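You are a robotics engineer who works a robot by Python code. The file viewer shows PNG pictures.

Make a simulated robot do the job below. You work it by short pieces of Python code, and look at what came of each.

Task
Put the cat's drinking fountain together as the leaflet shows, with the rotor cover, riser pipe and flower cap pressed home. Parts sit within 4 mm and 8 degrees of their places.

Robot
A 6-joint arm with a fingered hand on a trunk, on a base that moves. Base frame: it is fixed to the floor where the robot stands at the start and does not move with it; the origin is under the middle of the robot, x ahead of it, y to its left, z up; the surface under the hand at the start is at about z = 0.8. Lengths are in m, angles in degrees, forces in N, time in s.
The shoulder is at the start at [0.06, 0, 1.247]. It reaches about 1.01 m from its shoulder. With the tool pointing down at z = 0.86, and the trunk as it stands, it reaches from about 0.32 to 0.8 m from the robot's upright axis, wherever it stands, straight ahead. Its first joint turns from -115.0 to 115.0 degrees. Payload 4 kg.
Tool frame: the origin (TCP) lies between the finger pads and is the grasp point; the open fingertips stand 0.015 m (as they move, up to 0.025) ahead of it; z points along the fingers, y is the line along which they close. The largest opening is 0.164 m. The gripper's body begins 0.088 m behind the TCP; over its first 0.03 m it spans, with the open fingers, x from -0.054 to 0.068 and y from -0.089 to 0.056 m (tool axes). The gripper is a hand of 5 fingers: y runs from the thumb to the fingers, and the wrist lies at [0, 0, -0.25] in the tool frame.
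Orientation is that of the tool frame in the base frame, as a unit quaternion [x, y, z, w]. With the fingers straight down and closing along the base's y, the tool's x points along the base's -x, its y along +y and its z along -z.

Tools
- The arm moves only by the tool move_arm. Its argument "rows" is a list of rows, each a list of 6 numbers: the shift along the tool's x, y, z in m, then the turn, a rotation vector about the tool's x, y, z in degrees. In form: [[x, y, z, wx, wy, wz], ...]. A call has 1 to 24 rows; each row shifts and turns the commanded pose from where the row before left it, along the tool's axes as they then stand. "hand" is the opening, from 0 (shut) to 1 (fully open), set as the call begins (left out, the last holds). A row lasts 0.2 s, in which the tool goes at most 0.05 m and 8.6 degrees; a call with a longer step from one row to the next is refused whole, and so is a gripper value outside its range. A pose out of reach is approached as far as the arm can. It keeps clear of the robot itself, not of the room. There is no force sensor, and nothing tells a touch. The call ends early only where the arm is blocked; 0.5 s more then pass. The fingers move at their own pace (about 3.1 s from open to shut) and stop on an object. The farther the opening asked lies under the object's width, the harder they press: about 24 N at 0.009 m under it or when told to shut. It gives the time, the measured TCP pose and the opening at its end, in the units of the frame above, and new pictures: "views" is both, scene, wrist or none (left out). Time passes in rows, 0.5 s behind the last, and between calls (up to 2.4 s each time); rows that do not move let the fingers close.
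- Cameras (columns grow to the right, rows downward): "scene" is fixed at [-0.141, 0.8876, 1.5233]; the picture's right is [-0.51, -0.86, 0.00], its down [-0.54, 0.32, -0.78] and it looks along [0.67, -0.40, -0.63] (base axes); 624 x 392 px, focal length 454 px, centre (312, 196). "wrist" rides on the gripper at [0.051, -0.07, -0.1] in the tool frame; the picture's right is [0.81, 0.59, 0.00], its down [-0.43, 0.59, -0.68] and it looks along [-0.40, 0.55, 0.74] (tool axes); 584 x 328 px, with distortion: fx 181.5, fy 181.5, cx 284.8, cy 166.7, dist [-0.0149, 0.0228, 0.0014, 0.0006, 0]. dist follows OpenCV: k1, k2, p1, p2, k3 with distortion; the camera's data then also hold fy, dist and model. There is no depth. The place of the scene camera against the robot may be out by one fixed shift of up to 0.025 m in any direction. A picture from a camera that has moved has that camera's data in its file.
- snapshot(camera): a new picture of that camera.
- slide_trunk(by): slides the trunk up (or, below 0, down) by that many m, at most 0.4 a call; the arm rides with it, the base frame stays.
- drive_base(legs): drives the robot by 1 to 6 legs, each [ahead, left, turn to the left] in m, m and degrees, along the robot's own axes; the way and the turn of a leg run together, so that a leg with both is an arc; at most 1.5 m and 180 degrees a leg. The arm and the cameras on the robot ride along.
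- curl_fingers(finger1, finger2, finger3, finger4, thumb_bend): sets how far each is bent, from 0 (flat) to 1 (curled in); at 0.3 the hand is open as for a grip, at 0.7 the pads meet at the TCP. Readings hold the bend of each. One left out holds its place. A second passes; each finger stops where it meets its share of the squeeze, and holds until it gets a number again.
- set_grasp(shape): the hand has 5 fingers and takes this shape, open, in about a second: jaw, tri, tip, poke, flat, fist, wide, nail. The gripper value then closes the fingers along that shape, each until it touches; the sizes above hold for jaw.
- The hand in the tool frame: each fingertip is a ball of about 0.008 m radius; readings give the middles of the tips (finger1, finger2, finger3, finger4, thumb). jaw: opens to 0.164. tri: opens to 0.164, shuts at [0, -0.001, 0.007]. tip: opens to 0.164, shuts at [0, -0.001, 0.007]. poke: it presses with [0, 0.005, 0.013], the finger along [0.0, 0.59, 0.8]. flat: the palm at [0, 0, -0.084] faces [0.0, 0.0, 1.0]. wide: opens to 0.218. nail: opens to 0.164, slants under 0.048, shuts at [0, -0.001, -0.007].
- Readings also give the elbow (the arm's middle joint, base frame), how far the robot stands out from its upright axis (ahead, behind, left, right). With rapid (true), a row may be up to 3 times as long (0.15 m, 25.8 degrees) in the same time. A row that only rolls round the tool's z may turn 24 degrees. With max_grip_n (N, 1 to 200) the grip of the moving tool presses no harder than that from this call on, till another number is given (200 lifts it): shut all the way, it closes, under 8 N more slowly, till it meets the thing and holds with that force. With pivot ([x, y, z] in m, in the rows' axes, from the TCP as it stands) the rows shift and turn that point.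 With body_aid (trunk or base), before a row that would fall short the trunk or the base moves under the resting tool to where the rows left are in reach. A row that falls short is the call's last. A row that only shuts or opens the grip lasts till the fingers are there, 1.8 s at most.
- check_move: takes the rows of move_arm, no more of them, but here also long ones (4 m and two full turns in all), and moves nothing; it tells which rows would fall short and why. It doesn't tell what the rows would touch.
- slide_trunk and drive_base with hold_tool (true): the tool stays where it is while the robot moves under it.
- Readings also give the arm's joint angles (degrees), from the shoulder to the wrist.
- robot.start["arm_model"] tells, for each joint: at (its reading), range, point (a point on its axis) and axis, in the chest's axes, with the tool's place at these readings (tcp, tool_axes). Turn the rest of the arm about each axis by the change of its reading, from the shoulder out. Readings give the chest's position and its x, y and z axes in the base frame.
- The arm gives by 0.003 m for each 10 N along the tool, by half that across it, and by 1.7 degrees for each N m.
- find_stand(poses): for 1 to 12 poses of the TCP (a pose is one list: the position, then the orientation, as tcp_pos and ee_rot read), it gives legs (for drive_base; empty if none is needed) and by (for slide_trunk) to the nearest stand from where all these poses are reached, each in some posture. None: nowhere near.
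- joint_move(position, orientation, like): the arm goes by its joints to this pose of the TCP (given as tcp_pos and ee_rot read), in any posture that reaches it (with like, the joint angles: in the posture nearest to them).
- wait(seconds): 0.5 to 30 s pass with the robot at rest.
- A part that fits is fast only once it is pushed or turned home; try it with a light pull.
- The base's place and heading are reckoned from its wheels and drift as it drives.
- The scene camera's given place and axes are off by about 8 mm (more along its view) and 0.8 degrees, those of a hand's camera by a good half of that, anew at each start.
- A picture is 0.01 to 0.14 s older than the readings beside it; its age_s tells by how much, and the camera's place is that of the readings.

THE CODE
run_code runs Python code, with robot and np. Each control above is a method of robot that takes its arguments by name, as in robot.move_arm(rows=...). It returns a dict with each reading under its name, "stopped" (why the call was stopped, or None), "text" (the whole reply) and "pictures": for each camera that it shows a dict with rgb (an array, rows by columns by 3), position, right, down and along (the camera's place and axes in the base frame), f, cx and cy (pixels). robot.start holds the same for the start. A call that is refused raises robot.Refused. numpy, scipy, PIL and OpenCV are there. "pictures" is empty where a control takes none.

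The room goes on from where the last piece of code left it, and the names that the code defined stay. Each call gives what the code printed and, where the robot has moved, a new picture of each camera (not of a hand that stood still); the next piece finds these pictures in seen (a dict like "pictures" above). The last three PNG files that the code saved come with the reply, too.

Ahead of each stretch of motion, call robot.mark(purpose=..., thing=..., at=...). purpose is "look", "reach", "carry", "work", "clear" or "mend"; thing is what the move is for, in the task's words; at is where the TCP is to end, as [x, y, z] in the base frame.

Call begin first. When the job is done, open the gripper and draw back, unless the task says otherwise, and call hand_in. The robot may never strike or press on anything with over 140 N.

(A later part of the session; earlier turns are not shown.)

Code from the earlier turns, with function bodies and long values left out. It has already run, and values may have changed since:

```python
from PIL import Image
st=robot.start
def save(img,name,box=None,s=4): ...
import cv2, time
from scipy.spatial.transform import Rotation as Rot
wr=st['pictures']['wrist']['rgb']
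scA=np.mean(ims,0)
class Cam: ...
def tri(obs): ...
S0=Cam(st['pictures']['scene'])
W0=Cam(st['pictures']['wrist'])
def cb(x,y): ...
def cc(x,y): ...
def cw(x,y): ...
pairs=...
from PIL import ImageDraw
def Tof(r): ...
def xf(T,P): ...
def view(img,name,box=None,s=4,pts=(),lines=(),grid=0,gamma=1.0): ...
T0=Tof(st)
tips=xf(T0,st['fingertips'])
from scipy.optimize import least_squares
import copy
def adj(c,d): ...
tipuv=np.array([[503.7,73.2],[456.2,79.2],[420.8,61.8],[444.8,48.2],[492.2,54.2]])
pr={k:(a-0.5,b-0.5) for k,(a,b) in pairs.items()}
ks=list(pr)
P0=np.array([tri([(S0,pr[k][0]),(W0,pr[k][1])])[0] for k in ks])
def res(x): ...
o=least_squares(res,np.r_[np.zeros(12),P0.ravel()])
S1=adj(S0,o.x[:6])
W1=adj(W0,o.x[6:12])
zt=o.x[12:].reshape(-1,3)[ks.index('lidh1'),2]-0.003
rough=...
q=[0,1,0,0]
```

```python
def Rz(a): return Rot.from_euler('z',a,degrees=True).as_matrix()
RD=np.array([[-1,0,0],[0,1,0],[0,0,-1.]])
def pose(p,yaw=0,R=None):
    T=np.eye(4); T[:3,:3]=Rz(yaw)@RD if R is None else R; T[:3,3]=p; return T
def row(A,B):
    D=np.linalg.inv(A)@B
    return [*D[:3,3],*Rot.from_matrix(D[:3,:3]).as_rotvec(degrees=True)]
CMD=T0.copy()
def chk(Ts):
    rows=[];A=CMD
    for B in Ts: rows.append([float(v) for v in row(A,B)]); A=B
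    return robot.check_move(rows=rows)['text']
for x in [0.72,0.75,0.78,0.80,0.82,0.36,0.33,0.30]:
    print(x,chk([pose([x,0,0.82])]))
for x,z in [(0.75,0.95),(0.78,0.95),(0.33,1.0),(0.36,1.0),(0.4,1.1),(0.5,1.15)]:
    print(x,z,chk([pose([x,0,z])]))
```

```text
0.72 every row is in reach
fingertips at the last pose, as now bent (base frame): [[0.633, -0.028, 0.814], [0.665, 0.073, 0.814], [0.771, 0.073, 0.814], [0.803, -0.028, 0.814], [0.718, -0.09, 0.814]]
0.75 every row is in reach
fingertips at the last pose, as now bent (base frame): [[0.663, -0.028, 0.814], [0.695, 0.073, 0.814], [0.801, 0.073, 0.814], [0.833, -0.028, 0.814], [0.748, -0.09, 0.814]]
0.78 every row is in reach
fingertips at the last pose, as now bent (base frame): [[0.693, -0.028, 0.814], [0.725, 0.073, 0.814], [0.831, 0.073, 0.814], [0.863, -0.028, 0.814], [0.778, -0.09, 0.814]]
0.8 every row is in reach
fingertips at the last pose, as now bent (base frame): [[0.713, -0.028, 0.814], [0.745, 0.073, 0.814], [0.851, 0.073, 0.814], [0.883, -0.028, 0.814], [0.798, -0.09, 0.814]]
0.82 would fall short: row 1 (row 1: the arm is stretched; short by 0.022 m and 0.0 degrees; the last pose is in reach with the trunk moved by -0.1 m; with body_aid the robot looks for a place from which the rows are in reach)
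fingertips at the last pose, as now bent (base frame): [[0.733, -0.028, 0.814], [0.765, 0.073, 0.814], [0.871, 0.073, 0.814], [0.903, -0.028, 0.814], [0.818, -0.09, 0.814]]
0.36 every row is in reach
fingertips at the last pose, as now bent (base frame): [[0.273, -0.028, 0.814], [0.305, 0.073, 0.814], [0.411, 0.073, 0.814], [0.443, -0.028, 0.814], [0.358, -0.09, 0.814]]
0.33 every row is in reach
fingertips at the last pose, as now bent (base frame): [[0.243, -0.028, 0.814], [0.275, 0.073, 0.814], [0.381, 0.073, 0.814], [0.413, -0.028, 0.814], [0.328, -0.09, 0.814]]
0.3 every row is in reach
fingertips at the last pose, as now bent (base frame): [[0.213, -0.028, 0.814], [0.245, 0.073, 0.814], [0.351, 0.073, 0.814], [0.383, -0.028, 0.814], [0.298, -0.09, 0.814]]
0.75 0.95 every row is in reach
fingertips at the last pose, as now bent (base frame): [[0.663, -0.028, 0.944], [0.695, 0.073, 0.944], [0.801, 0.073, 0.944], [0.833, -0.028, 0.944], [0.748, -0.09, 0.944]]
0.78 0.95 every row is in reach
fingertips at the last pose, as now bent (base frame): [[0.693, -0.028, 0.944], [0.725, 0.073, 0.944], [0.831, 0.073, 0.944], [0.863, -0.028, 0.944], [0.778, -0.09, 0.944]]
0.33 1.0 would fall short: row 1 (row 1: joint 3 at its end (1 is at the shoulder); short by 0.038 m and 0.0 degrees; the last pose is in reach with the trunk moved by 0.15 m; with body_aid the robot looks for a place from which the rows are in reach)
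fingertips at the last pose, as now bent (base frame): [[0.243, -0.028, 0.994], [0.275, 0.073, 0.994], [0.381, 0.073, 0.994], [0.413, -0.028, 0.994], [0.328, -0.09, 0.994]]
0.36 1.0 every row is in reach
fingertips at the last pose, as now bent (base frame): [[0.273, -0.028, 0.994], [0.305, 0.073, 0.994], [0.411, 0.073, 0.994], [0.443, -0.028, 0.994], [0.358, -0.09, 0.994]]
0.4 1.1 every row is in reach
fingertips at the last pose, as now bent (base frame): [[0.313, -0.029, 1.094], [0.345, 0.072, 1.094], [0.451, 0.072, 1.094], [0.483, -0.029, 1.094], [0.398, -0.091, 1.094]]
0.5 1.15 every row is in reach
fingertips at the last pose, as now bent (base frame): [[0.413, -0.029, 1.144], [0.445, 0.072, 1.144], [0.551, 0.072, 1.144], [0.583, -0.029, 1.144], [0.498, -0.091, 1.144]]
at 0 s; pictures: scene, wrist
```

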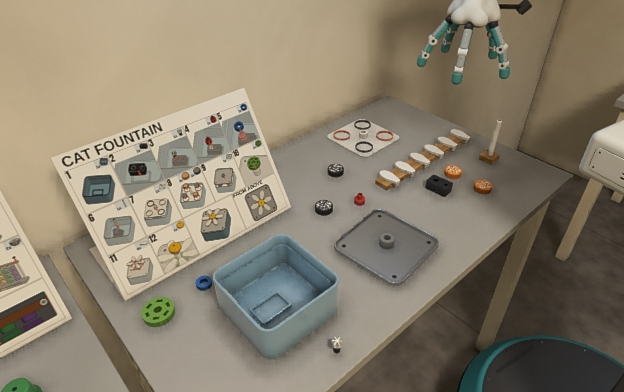

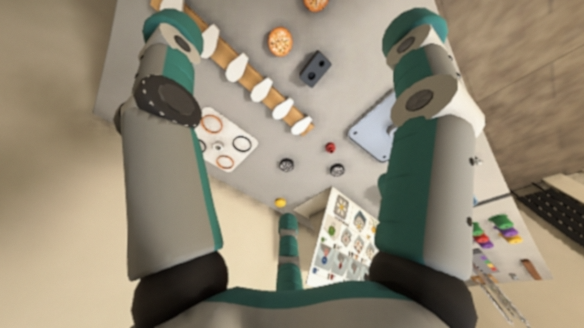

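```python
LOG=[]
def keep(r,tag):
    pics=r.get('pictures') or {}
    e={'tag':tag,'r':{k:v for k,v in r.items() if k not in('pictures','text')},'pics':dict(pics)}
    LOG.append(e); return e
def brief(r):
    print({k:r.get(k) for k in ['time','stopped','tcp_pos','width','bend','joint angles']}); 
    T=Tof(r); print(' yaw/tilt',Rot.from_matrix(T[:3,:3]@RD.T).as_euler('zyx',degrees=True))
keep(st,'start')
robot.mark(purpose='reach',thing='pump',at=[0.474,0.175,0.822])
r=robot.drive_base(legs=[[0.047,0.27,0.0]],hold_tool=True)
print(r['text'])
w=robot.snapshot(camera='wrist'); print(w.keys()); r['pictures'].update(w['pictures']); keep(r,'drove')
print({a:b for a,b in r['pictures']['wrist'].items() if a!='rgb'})
print({a:b for a,b in r['pictures']['scene'].items() if a!='rgb'})
```

```text
time: 6.2
tcp_pos: [0.5161, 0.1316, 1.1158]
ee_rot: [-0.001, 1.0, -0.001, 0.0]
width: 0.1643
shape: jaw
bend: [0.3, 0.3, 0.3, 0.3, 0.3]
fingertips: [[0.0854, -0.0279, 0.0072], [0.0526, 0.0729, 0.0072], [-0.0534, 0.073, 0.0073], [-0.085, -0.0282, 0.007], [0.0002, -0.0902, 0.0067]]
joint angles: [19.0, 8.8, 0.0, 120.1, -0.1, 51.1, -109.0]
elbow: [0.1918, 0.2428, 1.5878]
trunk travel left (down, up): [-0.775, 0.215]
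robot x, y, heading: [0.0474, 0.2723, 0.2]
stands out: [0.565, 0.328, 0.311, 0.312]
chest position: [0.0483, 0.2717, 1.2472]
chest axes: [[1.0, 0.0017, -0.001], [-0.0017, 1.0, -0.0003], [0.001, 0.0003, 1.0]]
dict_keys(['stopped', 'text', 'taken', 'pictures'])
{'position': array([0.4654, 0.0623, 1.2165]), 'right': array([-0.8101,  0.5863,  0.0005]), 'down': array([0.4323, 0.5968, 0.676 ]), 'along': array([ 0.3961,  0.5478, -0.737 ]), 'f': 181.5, 'cx': 284.8, 'cy': 166.7, 'fy': 181.5, 'dist': array([-0.0149,  0.0228,  0.0014,  0.0006,  0.    ]), 'model': 'radial', 'age_s': 0.028}
{'position': array([-0.141 ,  0.8876,  1.5233]), 'right': array([-0.509 , -0.8607,  0.    ]), 'down': array([-0.5422,  0.3207, -0.7766]), 'along': array([ 0.6685, -0.3953, -0.63  ]), 'f': 453.8, 'cx': 312.0, 'cy': 196.0, 'age_s': 0.027}
at 6 s; pictures: scene, wrist
```

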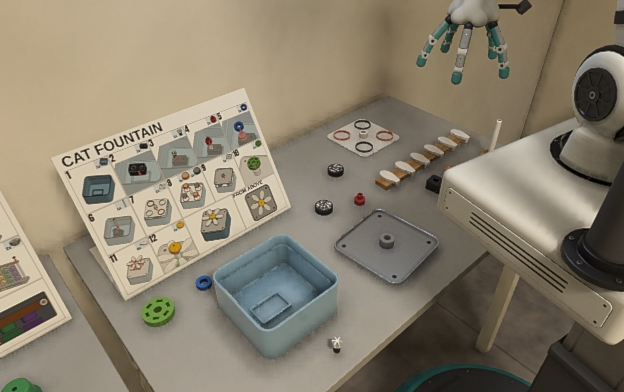

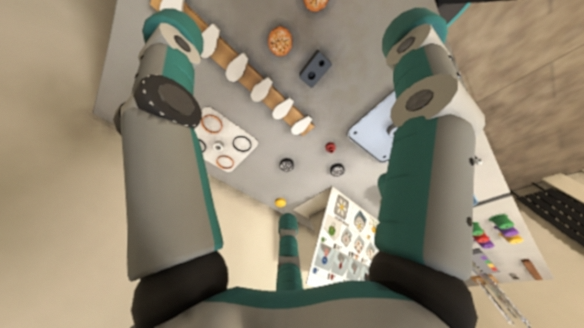

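```python
lib = r'''
import numpy as np, cv2, copy
from scipy.optimize import least_squares
from scipy.ndimage import map_coordinates, gaussian_filter
def circ(c,r,n=48,a0=0,a1=360):
    a=np.radians(np.linspace(a0,a1,n,endpoint=False)+(a1-a0)/n/2)
    P=np.c_[c[0]+r*np.cos(a),c[1]+r*np.sin(a),np.full(n,c[2])]
    return P,np.c_[-np.sin(a),np.cos(a),np.zeros(n)]
def seg(A,B,n=10,m=0.1):
    A=np.asarray(A,float);B=np.asarray(B,float); t=np.linspace(m,1-m,n)[:,None]
    return A+(B-A)*t,np.tile((B-A)/np.linalg.norm(B-A),(n,1))
def cat(L): return np.concatenate([l[0] for l in L]),np.concatenate([l[1] for l in L])
def rrect(c,yaw,a,b,rad,n=12,nc=4,sides=(0,1,2,3),corners=(0,1,2,3)):
    # half sizes a (along yaw), b; side 0 is +a, 1 is +b, 2 is -a, 3 is -b; corner i follows side i
    L=[]; A=a-rad;B=b-rad
    S=[([a,-B,0],[a,B,0]),([A,b,0],[-A,b,0]),([-a,B,0],[-a,-B,0]),([-A,-b,0],[A,-b,0])]
    C=[(A,B),(-A,B),(-A,-B),(A,-B)]
    for i in range(4):
        if i in sides: L.append(seg(*S[i],n,0.08))
        if nc and i in corners: L.append(circ([*C[i],0],rad,nc,90*i,90*i+90))
    P,D=cat(L); y=np.radians(yaw); R=np.array([[np.cos(y),-np.sin(y),0],[np.sin(y),np.cos(y),0],[0,0,1]])
    return P@R.T+np.asarray(c,float),D@R.T
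def azim(cam,c): return np.degrees(np.arctan2(cam.pos[1]-c[1],cam.pos[0]-c[0]))
def near(cam,c,r,n=16,w=75): a=azim(cam,c); return circ(c,r,n,a-w,a+w)
def far(cam,c,r,n=20,w=95): a=azim(cam,c)+180; return circ(c,r,n,a-w,a+w)
def sides(cam,c,r,z0,z1,n=4):
    a=np.radians(azim(cam,c)); d=np.hypot(cam.pos[0]-c[0],cam.pos[1]-c[1]); h=np.arccos(min(1,r/d)); L=[]
    for s in(-1,1):
        p=[c[0]+r*np.cos(a+s*h),c[1]+r*np.sin(a+s*h)]; L.append(seg([*p,z0],[*p,z1],n,0.15))
    return cat(L)
def findedges(cam,P,D,w,img=None,pol=0,minG=4):
    uv=cam.proj(P); t=cam.proj(P+D*1e-4)-uv; t/=np.linalg.norm(t,axis=1,keepdims=True)+1e-12
    n=np.c_[t[:,1],-t[:,0]]
    s=np.arange(-w-0.75,w+0.76,0.25)
    im=np.asarray(cam.rgb if img is None else img,float)
    if im.ndim==2: im=im[...,None]
    prof=0
    for o in(-0.6,0,0.6):
        q=uv[:,None]+n[:,None]*s[None,:,None]+t[:,None]*o
        prof=prof+np.stack([map_coordinates(im[...,k],[q[...,1],q[...,0]],order=1,mode='nearest') for k in range(im.shape[2])],-1)/3
    g=prof[:,4:]-prof[:,:-4]; ss=s[2:-2]
    G=np.linalg.norm(g,axis=-1)/np.sqrt(im.shape[2]) if pol==0 else np.maximum(pol*g.mean(-1),0)
    G=gaussian_filter(G,(0,1.2),mode='nearest')
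    pk=(G[:,1:-1]>=G[:,:-2])&(G[:,1:-1]>G[:,2:])
    sc=np.where(pk,G[:,1:-1]*np.exp(-0.5*(ss[1:-1]/(0.9*w))**2),0)
    i=sc.argmax(1)+1; k=np.arange(len(i)); a,b,c=G[k,i-1],G[k,i],G[k,i+1]
    off=ss[i]+0.25*0.5*(a-c)/(a-2*b+c-1e-9)
    H,W=im.shape[:2]
    ok=(sc.max(1)>0)&(b>minG)&(uv[:,0]>2)&(uv[:,0]<W-3)&(uv[:,1]>2)&(uv[:,1]<H-3)&(((P-cam.pos)@cam.R[:,2])>0.01)
    m=getattr(cam,'mask',None)
    if m is not None: ok&=~m[np.clip(uv[:,1].round().astype(int),0,H-1),np.clip(uv[:,0].round().astype(int),0,W-1)]
    return uv+n*off[:,None],n,ok,b
def efit(model,x0,cams,ws=(3,2,1.5,1.2),prior=None,free=None,quiet=False,minG=4):
    # model(x,cam)-> list of (P,D) or (P,D,pol)
    x=np.array(x0,float); free=list(range(len(x))) if free is None else list(free)
    for w in ws:
        E=[[findedges(c,m[0],m[1],w,pol=(m[2] if len(m)>2 else 0),minG=minG) for m in model(x,c)] for c in cams]
        def res(y,raw=False):
            z=x.copy(); z[free]=y; R=[]
            for c,e in zip(cams,E):
                R.append(np.concatenate([(((c.proj(m[0])-q)*n).sum(1))[ok] for m,(q,n,ok,b) in zip(model(z,c),e)]))
            if raw: return R
            R=[r/0.3 for r in R]
            if prior is not None: R.append(np.atleast_1d(prior(z)))
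            return np.concatenate(R)
        o=least_squares(res,x[free],loss='cauchy',f_scale=1.5,x_scale='jac',diff_step=None); x[free]=o.x
    R=res(o.x,True)
    try: sd=np.sqrt(np.diag(np.linalg.inv(o.jac.T@o.jac)))
    except Exception: sd=None
    if not quiet: print(' fit',np.round(x,4),'\n  sd',None if sd is None else np.round(sd,4),'n,mad',[(len(r),round(float(np.median(np.abs(r))),2)) if len(r) else 0 for r in R])
    return x
'''
open('/workdir/lib1.py','w').write(lib); exec(lib)
def over(cam,ms,name=None,box=None,s=6,pad=14,gamma=1.0,grid=0,pts=()):
    U=[cam.proj(m[0]) for m in ms]; A=np.concatenate(U)
    if box is None: box=(max(0,A[:,0].min()-pad),max(0,A[:,1].min()-pad),min(cam.rgb.shape[1],A[:,0].max()+pad),min(cam.rgb.shape[0],A[:,1].max()+pad))
    box=tuple(int(round(b)) for b in box)
    if s is None or s>30: s=(s or 600)/max(box[2]-box[0],box[3]-box[1])
    im=view(cam.rgb,None,box,s,gamma=gamma,grid=grid,pts=pts); d=ImageDraw.Draw(im)
    cols=[(255,0,0),(0,255,0),(255,255,0),(255,0,255),(0,200,255)]
    for i,u in enumerate(U):
        for p in u:
            x,y=(p[0]+0.5-box[0])*s,(p[1]+0.5-box[1])*s; d.rectangle([x-1,y-1,x+0.6,y+0.6],fill=cols[i%5])
    if name: im.save(name)
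    return im
def tile(ims,name):
    W=sum(i.width for i in ims)+4*(len(ims)-1); H=max(i.height for i in ims); o=Image.new('RGB',(W,H)); x=0
    for i in ims: o.paste(i,(x,0)); x+=i.width+4
    o.save(name)
S1.rgb=scA
def basinM(x,cam):
    cx,cy,yaw,a,rad,zr,th,zt,sx,sa,sb,zs=x
    u=np.array([np.cos(np.radians(yaw)),np.sin(np.radians(yaw)),0])
    return [rrect([cx,cy,zr],yaw,a,a,rad),
            rrect([cx,cy,zt],yaw,a,a,rad,sides=(1,),corners=(0,)),
            rrect([cx,cy,zr],yaw,a-th,a-th,rad-th,sides=(0,1),corners=(0,))]
x0=[0.352,0.687,103,0.087,0.02,0.898,0.003,0.808,0.014,0.03,0.018,0.815]
xb=efit(basinM,x0,[S1],free=[0,1,2,3,4,5,6])
over(S1,basinM(xb,S1),'a.png',s=9,grid=10)
```

```text
fit [  0.347    0.6899 100.8353   0.0834   0.0336   0.9075   0.       0.808    0.014    0.03     0.018    0.815 ] 
  sd [0.0005 0.0003 0.1546 0.0001 0.0006 0.0007 0.0002] n,mad [(99, 0.1)]
at 6 s; pictures: a.png
```

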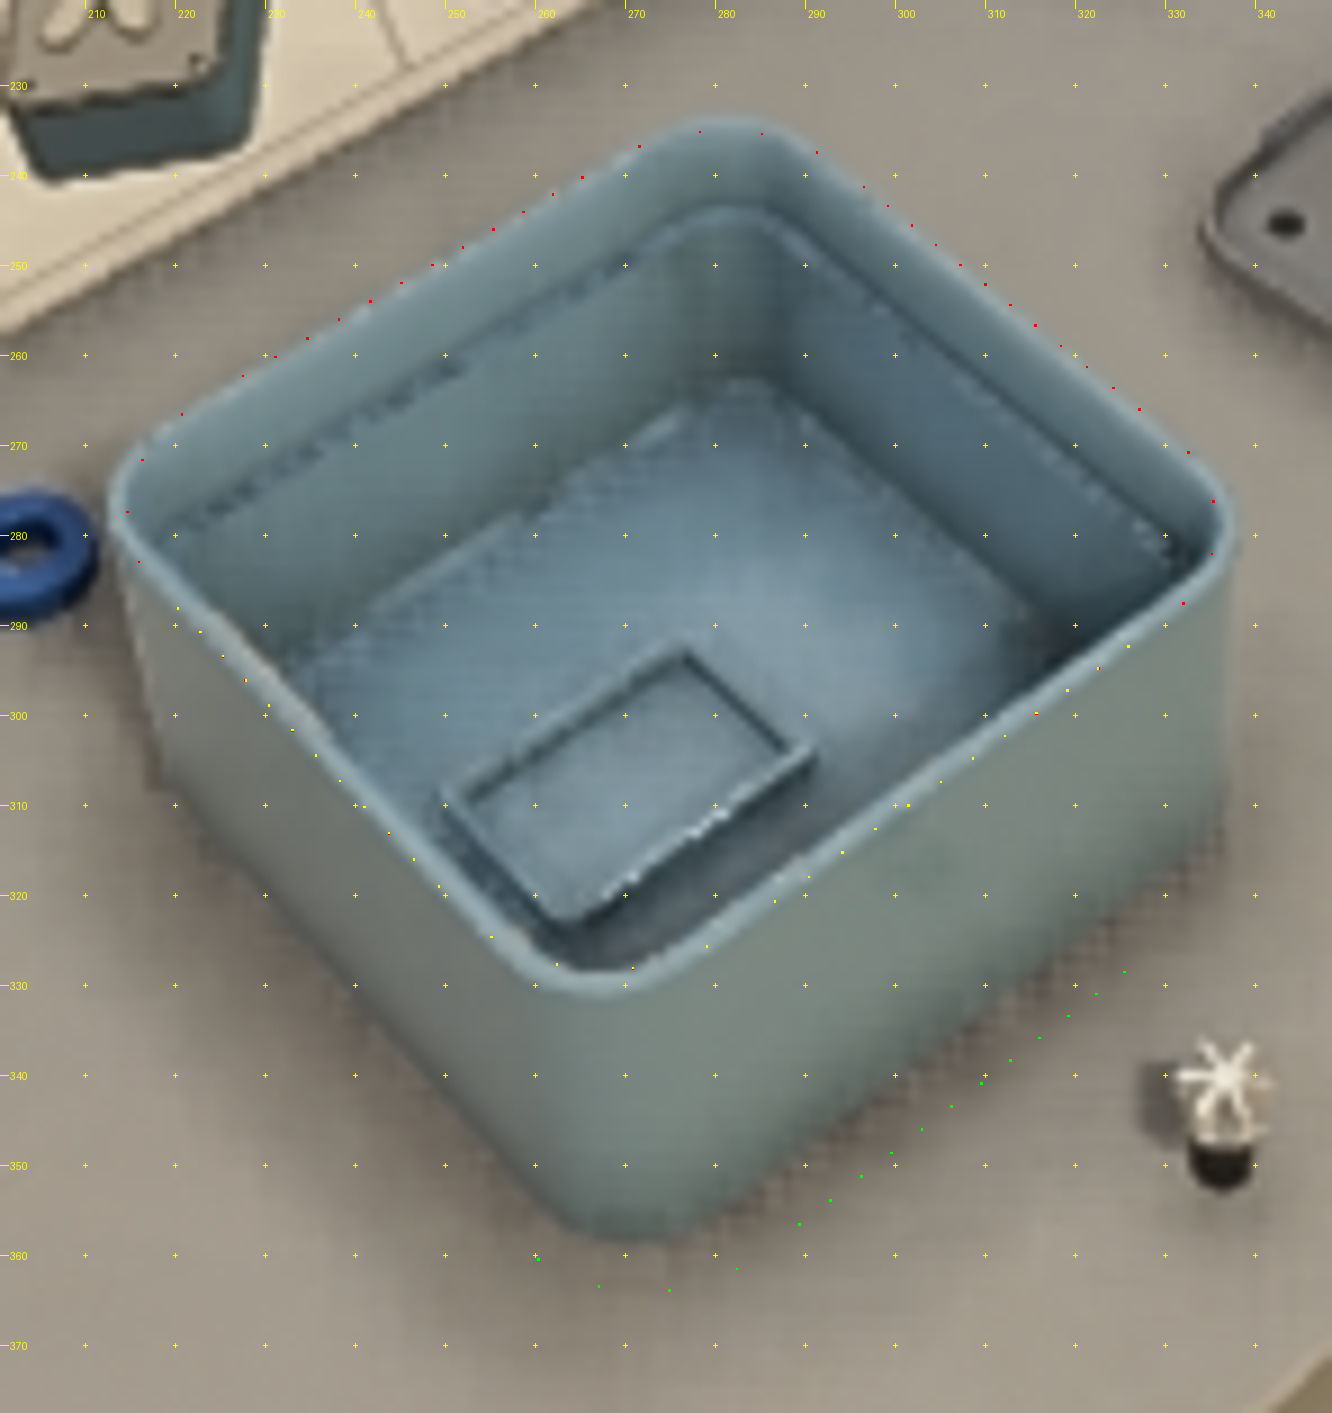

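```python
def withimg(c,img): n=copy.copy(c); n.rgb=img; return n
def basinM(x,cam):
    cx,cy,yaw,a,rad,zr,th,zt=x[:8]
    return [rrect([cx,cy,zr],yaw,a-th,a-th,rad-th)+(0,)]
def basinO(x,cam):
    cx,cy,yaw,a,rad,zr,th,zt=x[:8]
    return [rrect([cx,cy,zr],yaw,a,a,rad,sides=(2,3),corners=(2,)),rrect([cx,cy,zt],yaw,a,a,rad,sides=(0,1),corners=(0,))]
Sb=withimg(S1,(scA[...,2]*0.5+scA[...,1]*0.5-scA[...,0])*4)
def both(x,cam): return basinO(x,cam) if cam is Sb else [rrect([x[0],x[1],x[5]],x[2],x[3]-x[6],x[3]-x[6],x[4]-x[6],sides=(0,1),corners=(0,3,1))+(-1,),rrect([x[0],x[1],x[5]],x[2],x[3],x[3],x[4],sides=(0,1),corners=(0,))+(-1,)]
def both(x,cam): return basinO(x,cam) if cam is Sb else [rrect([x[0],x[1],x[5]],x[2],x[3]-x[6],x[3]-x[6],x[4]-x[6],sides=(0,1),corners=(0,3,1))+(1,),rrect([x[0],x[1],x[5]],x[2],x[3],x[3],x[4],sides=(0,1),corners=(0,))+(1,)]
def both(x,cam): return basinO(x,cam) if cam is Sb else [rrect([x[0],x[1],x[5]],x[2],x[3]-x[6],x[3]-x[6],x[4]-x[6],sides=(0,1),corners=(0,3,1))+(-1,),rrect([x[0],x[1],x[5]],x[2],x[3],x[3],x[4],sides=(0,1),corners=(0,))+(1,)]
c=S1.onz([275,281],0.889)
x0=[*S1.onz(S1.proj([0.347,0.69,0.9075]),0.889)[:2],101,0.088,0.024,0.889,0.003,0.808]
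xb=efit(both,x0,[Sb,S1],free=range(7),ws=(2.5,2,1.5,1.2))
i1=over(S1,both(xb,Sb)+both(xb,S1),s=6)
for z in [0.815,0.818]:
    sp=np.array([S1.onz(p,z) for p in [(249.8,308.8),(276.3,292.2),(290.3,304),(263,321.8)]])
    print(z,sp.mean(0),np.linalg.norm(sp-np.roll(sp,1,0),axis=1),np.degrees(np.arctan2(*(sp[0]-sp[1]+sp[3]-sp[2])[[1,0]])))
print('ledge',[S1.onz((281,243.5),z) for z in (0.865,0.87)],'floor',S1.onz((283,262.5),0.811))
i2=view(scA,None,(418,165,460,203),12,grid=10,gamma=0.5)
i3=view(LOG[1]['pics']['wrist']['rgb'],None,(292,44,338,94),10,grid=10,gamma=0.6)
i1.save('a.png'); tile([i2,i3],'b.png')
```

```text
fit [  0.3637   0.6828 100.8663   0.0861   0.0229   0.8869   0.0045   0.808 ] 
  sd [0.0002 0.0001 0.1027 0.0001 0.0005 0.0003 0.0002] n,mad [(56, 0.07), (63, 0.09)]
0.815 [0.363  0.6985 0.815 ] [0.0395 0.0606 0.0397 0.0618] 98.78748140128988
0.818 [0.3608 0.6994 0.818 ] [0.0393 0.0603 0.0395 0.0615] 98.78748140128991
ledge [array([0.4533, 0.6251, 0.865 ]), array([0.4487, 0.6273, 0.87  ])] floor [0.4522 0.6244 0.811 ]
at 6 s; pictures: a.png, b.png
```

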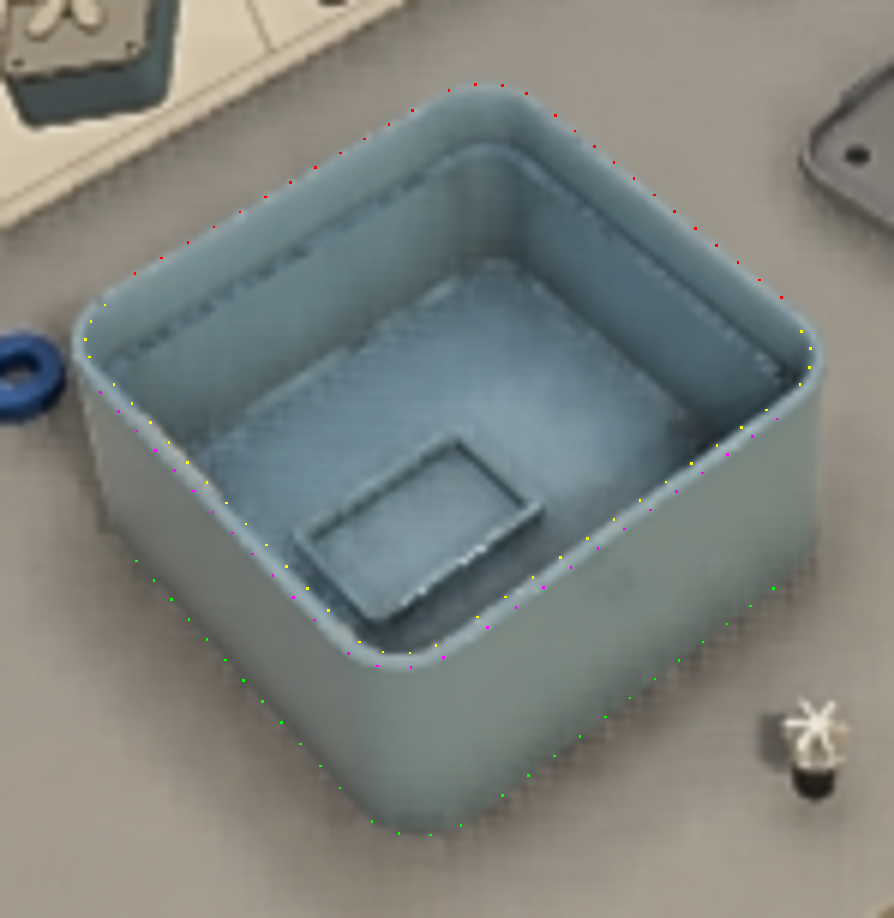

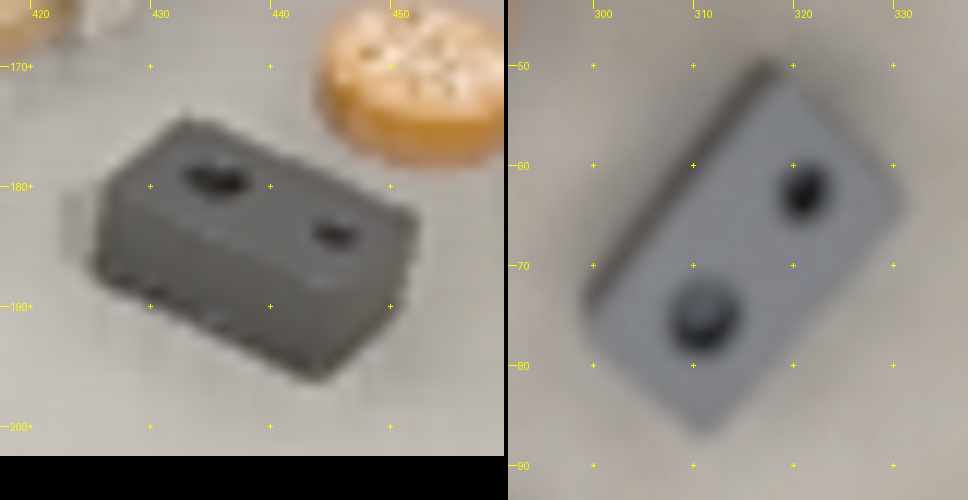

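```python
from scipy.spatial.transform import Slerp
def yawof(T): return Rot.from_matrix(T[:3,:3]@RD.T).as_euler('zyx',degrees=True)[0]
def plan(way,v=0.2,w=38,blend=0.03,vend=None):
    # way: list of (x,y,z,yaw); smooth, eased path, from the commanded pose; yaw is unwrapped
    W=np.array([CUR]+[list(p) for p in way],float)
    sc_=np.array([1,1,1,v/w]); 
    pts=[W[0]]
    for i in range(1,len(W)-1):
        a=W[i-1]-W[i]; b=W[i+1]-W[i]; la=np.linalg.norm(a[:3])+1e-9; lb=np.linalg.norm(b[:3])+1e-9
        A=W[i]+a*min(0.5,blend/la); B=W[i]+b*min(0.5,blend/lb)
        for t in np.linspace(0,1,9): pts.append((1-t)**2*A+2*t*(1-t)*W[i]+t*t*B)
    pts.append(W[-1]); pts=np.array(pts)
    d=np.diff(pts,axis=0); L=np.r_[0,np.cumsum(np.maximum(np.linalg.norm(d[:,:3],axis=1)/v,np.abs(d[:,3])/w)+1e-9)]
    n=int(np.ceil(L[-1]/0.2)); 
    if n>=3: wt=np.r_[0.5,np.ones(n-2),0.7,0.3] if L[-1]/0.2<=n-0.5 else np.r_[0.5,np.ones(n-1),0.7,0.3]
    else: wt=np.ones(max(n,1))
    s=np.cumsum(wt)/wt.sum()*L[-1]
    return np.stack([np.interp(s,L,pts[:,k]) for k in range(4)],1)
TILT=np.eye(3)
def P4(q): return pose(q[:3],R=Rz(q[3])@RD@TILT)
def go(way,hand=None,v=0.2,w=38,blend=0.03,tag='',grip=None,views='both',extra=0,quiet=False):
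    global CUR,CMD,LAST
    Q=plan(way,v,w,blend) if way else np.array([CUR])
    Q=list(Q)+[Q[-1]]*extra
    for i in range(0,len(Q),24):
        rows=[];A=CMD
        for q in Q[i:i+24]:
            B=P4(q); rows.append([float(x) for x in row(A,B)]); A=B
        kw={}
        if hand is not None: kw['hand']=float(hand)
        if grip is not None: kw['max_grip_n']=grip
        last=i+24>=len(Q)
        r=robot.move_arm(rows=rows,views=views if last else 'none',**kw)
        CMD=A; CUR=np.array(Q[i:i+24][-1]); LAST=r
        if r['stopped']: print('STOPPED',r['text']); break
    e=keep(r,tag); e['cmd']=CMD.copy()
    if not quiet: rep(e)
    return e
def rep(e):
    r=e['r']; T=Tof(r); s='#%d %s t=%.1f tcp %s d_cmd(mm) %s w %.4f'%(len(LOG)-1,e['tag'],r['time'],np.array(r['tcp_pos']),np.round((T[:3,3]-CMD[:3,3])*1e3,1),r['width'])
    if 'wrist' in e['pics']:
        Tc=Tcam(e['pics']['wrist']); s+=' | cam-derived d(mm) %s rot %s'%(np.round((Tc[:3,3]-CMD[:3,3])*1e3,1),np.round(Rot.from_matrix(Tc[:3,:3]@CMD[:3,:3].T).as_rotvec(degrees=True),2))
    print(s,'bend',r['bend'])
def camT(p): c=Cam(p); T=np.eye(4); T[:3,:3]=c.R; T[:3,3]=c.pos; return T
for e in LOG: 
    X=np.linalg.inv(Tof(e['r']))@camT(e['pics']['wrist']); print(X[:3])
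X0=np.linalg.inv(Tof(LOG[1]['r']))@camT(LOG[1]['pics']['wrist']); X0[:3,3]=[0.051,-0.07,-0.1]
def Tcam(p): return camT(p)@np.linalg.inv(X0)
CMD=Tcam(LOG[1]['pics']['wrist']); print(CMD); CUR=np.r_[CMD[:3,3],yawof(CMD)]
print(open('pics/000_wrist.json').read())
def pumpM(x,cam):
    cx,cy,yaw,a,b,z0,z1,h1,r1,h2,r2=x
    u=np.array([np.cos(np.radians(yaw)),np.sin(np.radians(yaw)),0]); c=np.array([cx,cy,z1]); v=np.array([-u[1],u[0],0])
    vis=[i for i,(n,h) in enumerate([(u,a),(v,b),(-u,a),(-v,b)]) if (cam.pos-c)@n>h]
    L=[rrect(c,yaw,a,b,0.002,nc=0,n=8,sides=[i for i in range(4) if i not in vis]),circ(c+u*h1,r1,16),circ(c-u*h2,r2,16)]
    if vis: L.append(rrect([cx,cy,z0],yaw,a,b,0.002,nc=0,n=8,sides=vis))
    return L
W1.rgb=wr
xp=efit(pumpM,[0.474,0.175,16,0.028,0.017,0.808,0.8305,0.0135,0.007,0.0135,0.005],[S1,W1],ws=(2,1.5,1.2))
robot.mark(purpose='reach',thing='pump',at=[0.474,0.175,0.826])
e=go([(xp[0],xp[1],0.94,xp[2])],hand=0.52,tag='abovepump',extra=1)
print(e['r']['fingertips'])
```

```text
[[ 0.8099 -0.4331 -0.3955  0.0526]
 [ 0.5865  0.5952  0.5494 -0.0684]
 [-0.0025 -0.6769  0.7361 -0.1006]]
[[ 0.8089 -0.4335 -0.3971  0.0508]
 [ 0.5879  0.5946  0.5485 -0.0694]
 [-0.0016 -0.6772  0.7358 -0.1006]]
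[[-1.     -0.002   0.      0.5163]
 [-0.002   1.     -0.002   0.1322]
 [ 0.     -0.002  -1.      1.1164]
 [ 0.      0.      0.      1.    ]]
{"position": [0.464, 0.0612, 1.2157], "right": [-0.81, 0.5865, 0.0014], "down": [0.4331, 0.5965, 0.6758], "along": [0.3955, 0.5478, -0.7372], "f": 181.5, "cx": 284.8, "cy": 166.7, "fy": 181.5, "dist": [-0.0149, 0.0228, 0.0014, 0.0006, 0], "model": "radial", "age_s": 0.041}
 fit [ 0.477   0.1762 16.2307  0.0283  0.0175  0.8059  0.8296  0.0106  0.0068  0.0171  0.0043] 
  sd [0.0002 0.0001 0.3963 0.0002 0.0002 0.0004 0.0002 0.0003 0.0002 0.0003 0.0001] n,mad [(64, 0.2), (64, 0.11)]
#2 abovepump t=8.9 tcp [0.4755 0.1757 0.9392] d_cmd(mm) [-1.5 -0.5 -0.8] w 0.0855 | cam-derived d(mm) [-1.8  0.5  0.6] rot [-0.11 -0.14 -0.11] bend [0.49, 0.49, 0.49, 0.49, 0.49]
[[0.0468, -0.0152, 0.0068], [0.0306, 0.0411, 0.006], [-0.0285, 0.0413, 0.0049], [-0.0487, -0.0166, 0.0071], [0.0008, -0.051, 0.0073]]
at 9 s; pictures: scene, wrist
```

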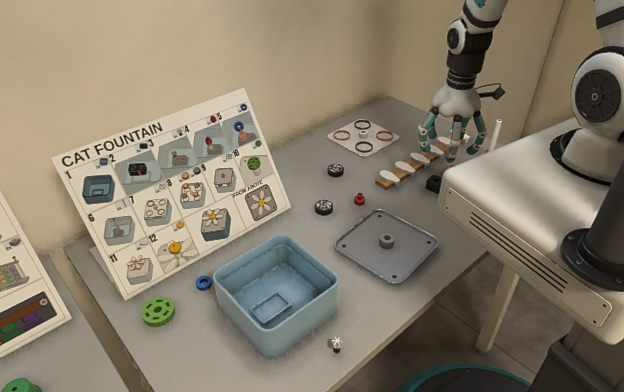

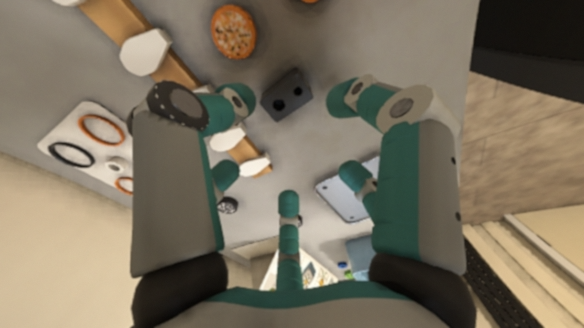

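```python
FA=np.radians([-18,54,126,198,270])
def onplane(cam,T,k,uv):
    n=T[:3,:3]@np.array([-np.sin(FA[k]),np.cos(FA[k]),0]); d=cam.ray(uv); t=((T[:3,3]-cam.pos)@n)/(d@n); P=xf(np.linalg.inv(T),cam.pos+t*d); return np.hypot(P[0],P[1]).round(4),P[2].round(4)
print([onplane(S1,T0,2,p) for p in [(449,18),(432.5,40.3),(425,54.8),(420.8,61.8)]])
print([onplane(S1,T0,0,p) for p in [(493,24),(499.8,48.8),(501.5,65.2),(503.7,73.2)]])
e=LOG[2]; T2=Tof(e['r'])
i1=view(e['pics']['scene']['rgb'],None,(410,70,515,175),7,pts=S1.proj(xf(T2,e['r']['fingertips'])),grid=10,gamma=0.7)
i1.save('a.png')
W2=Cam(e['pics']['wrist'])
view(W2.rgb,'b.png',(30,0,430,290),4,pts=W2.proj(xf(Tcam(e['pics']['wrist']),e['r']['fingertips'])),grid=20,gamma=0.7)
```

```text
[(np.float64(0.0464), np.float64(-0.0874)), (np.float64(0.0728), np.float64(-0.0408)), (np.float64(0.0841), np.float64(-0.0089)), (np.float64(0.0909), np.float64(0.007))]
[(np.float64(0.0453), np.float64(-0.0852)), (np.float64(0.0706), np.float64(-0.0408)), (np.float64(0.0822), np.float64(-0.0091)), (np.float64(0.0908), np.float64(0.0059))]
at 9 s; pictures: a.png, b.png
```

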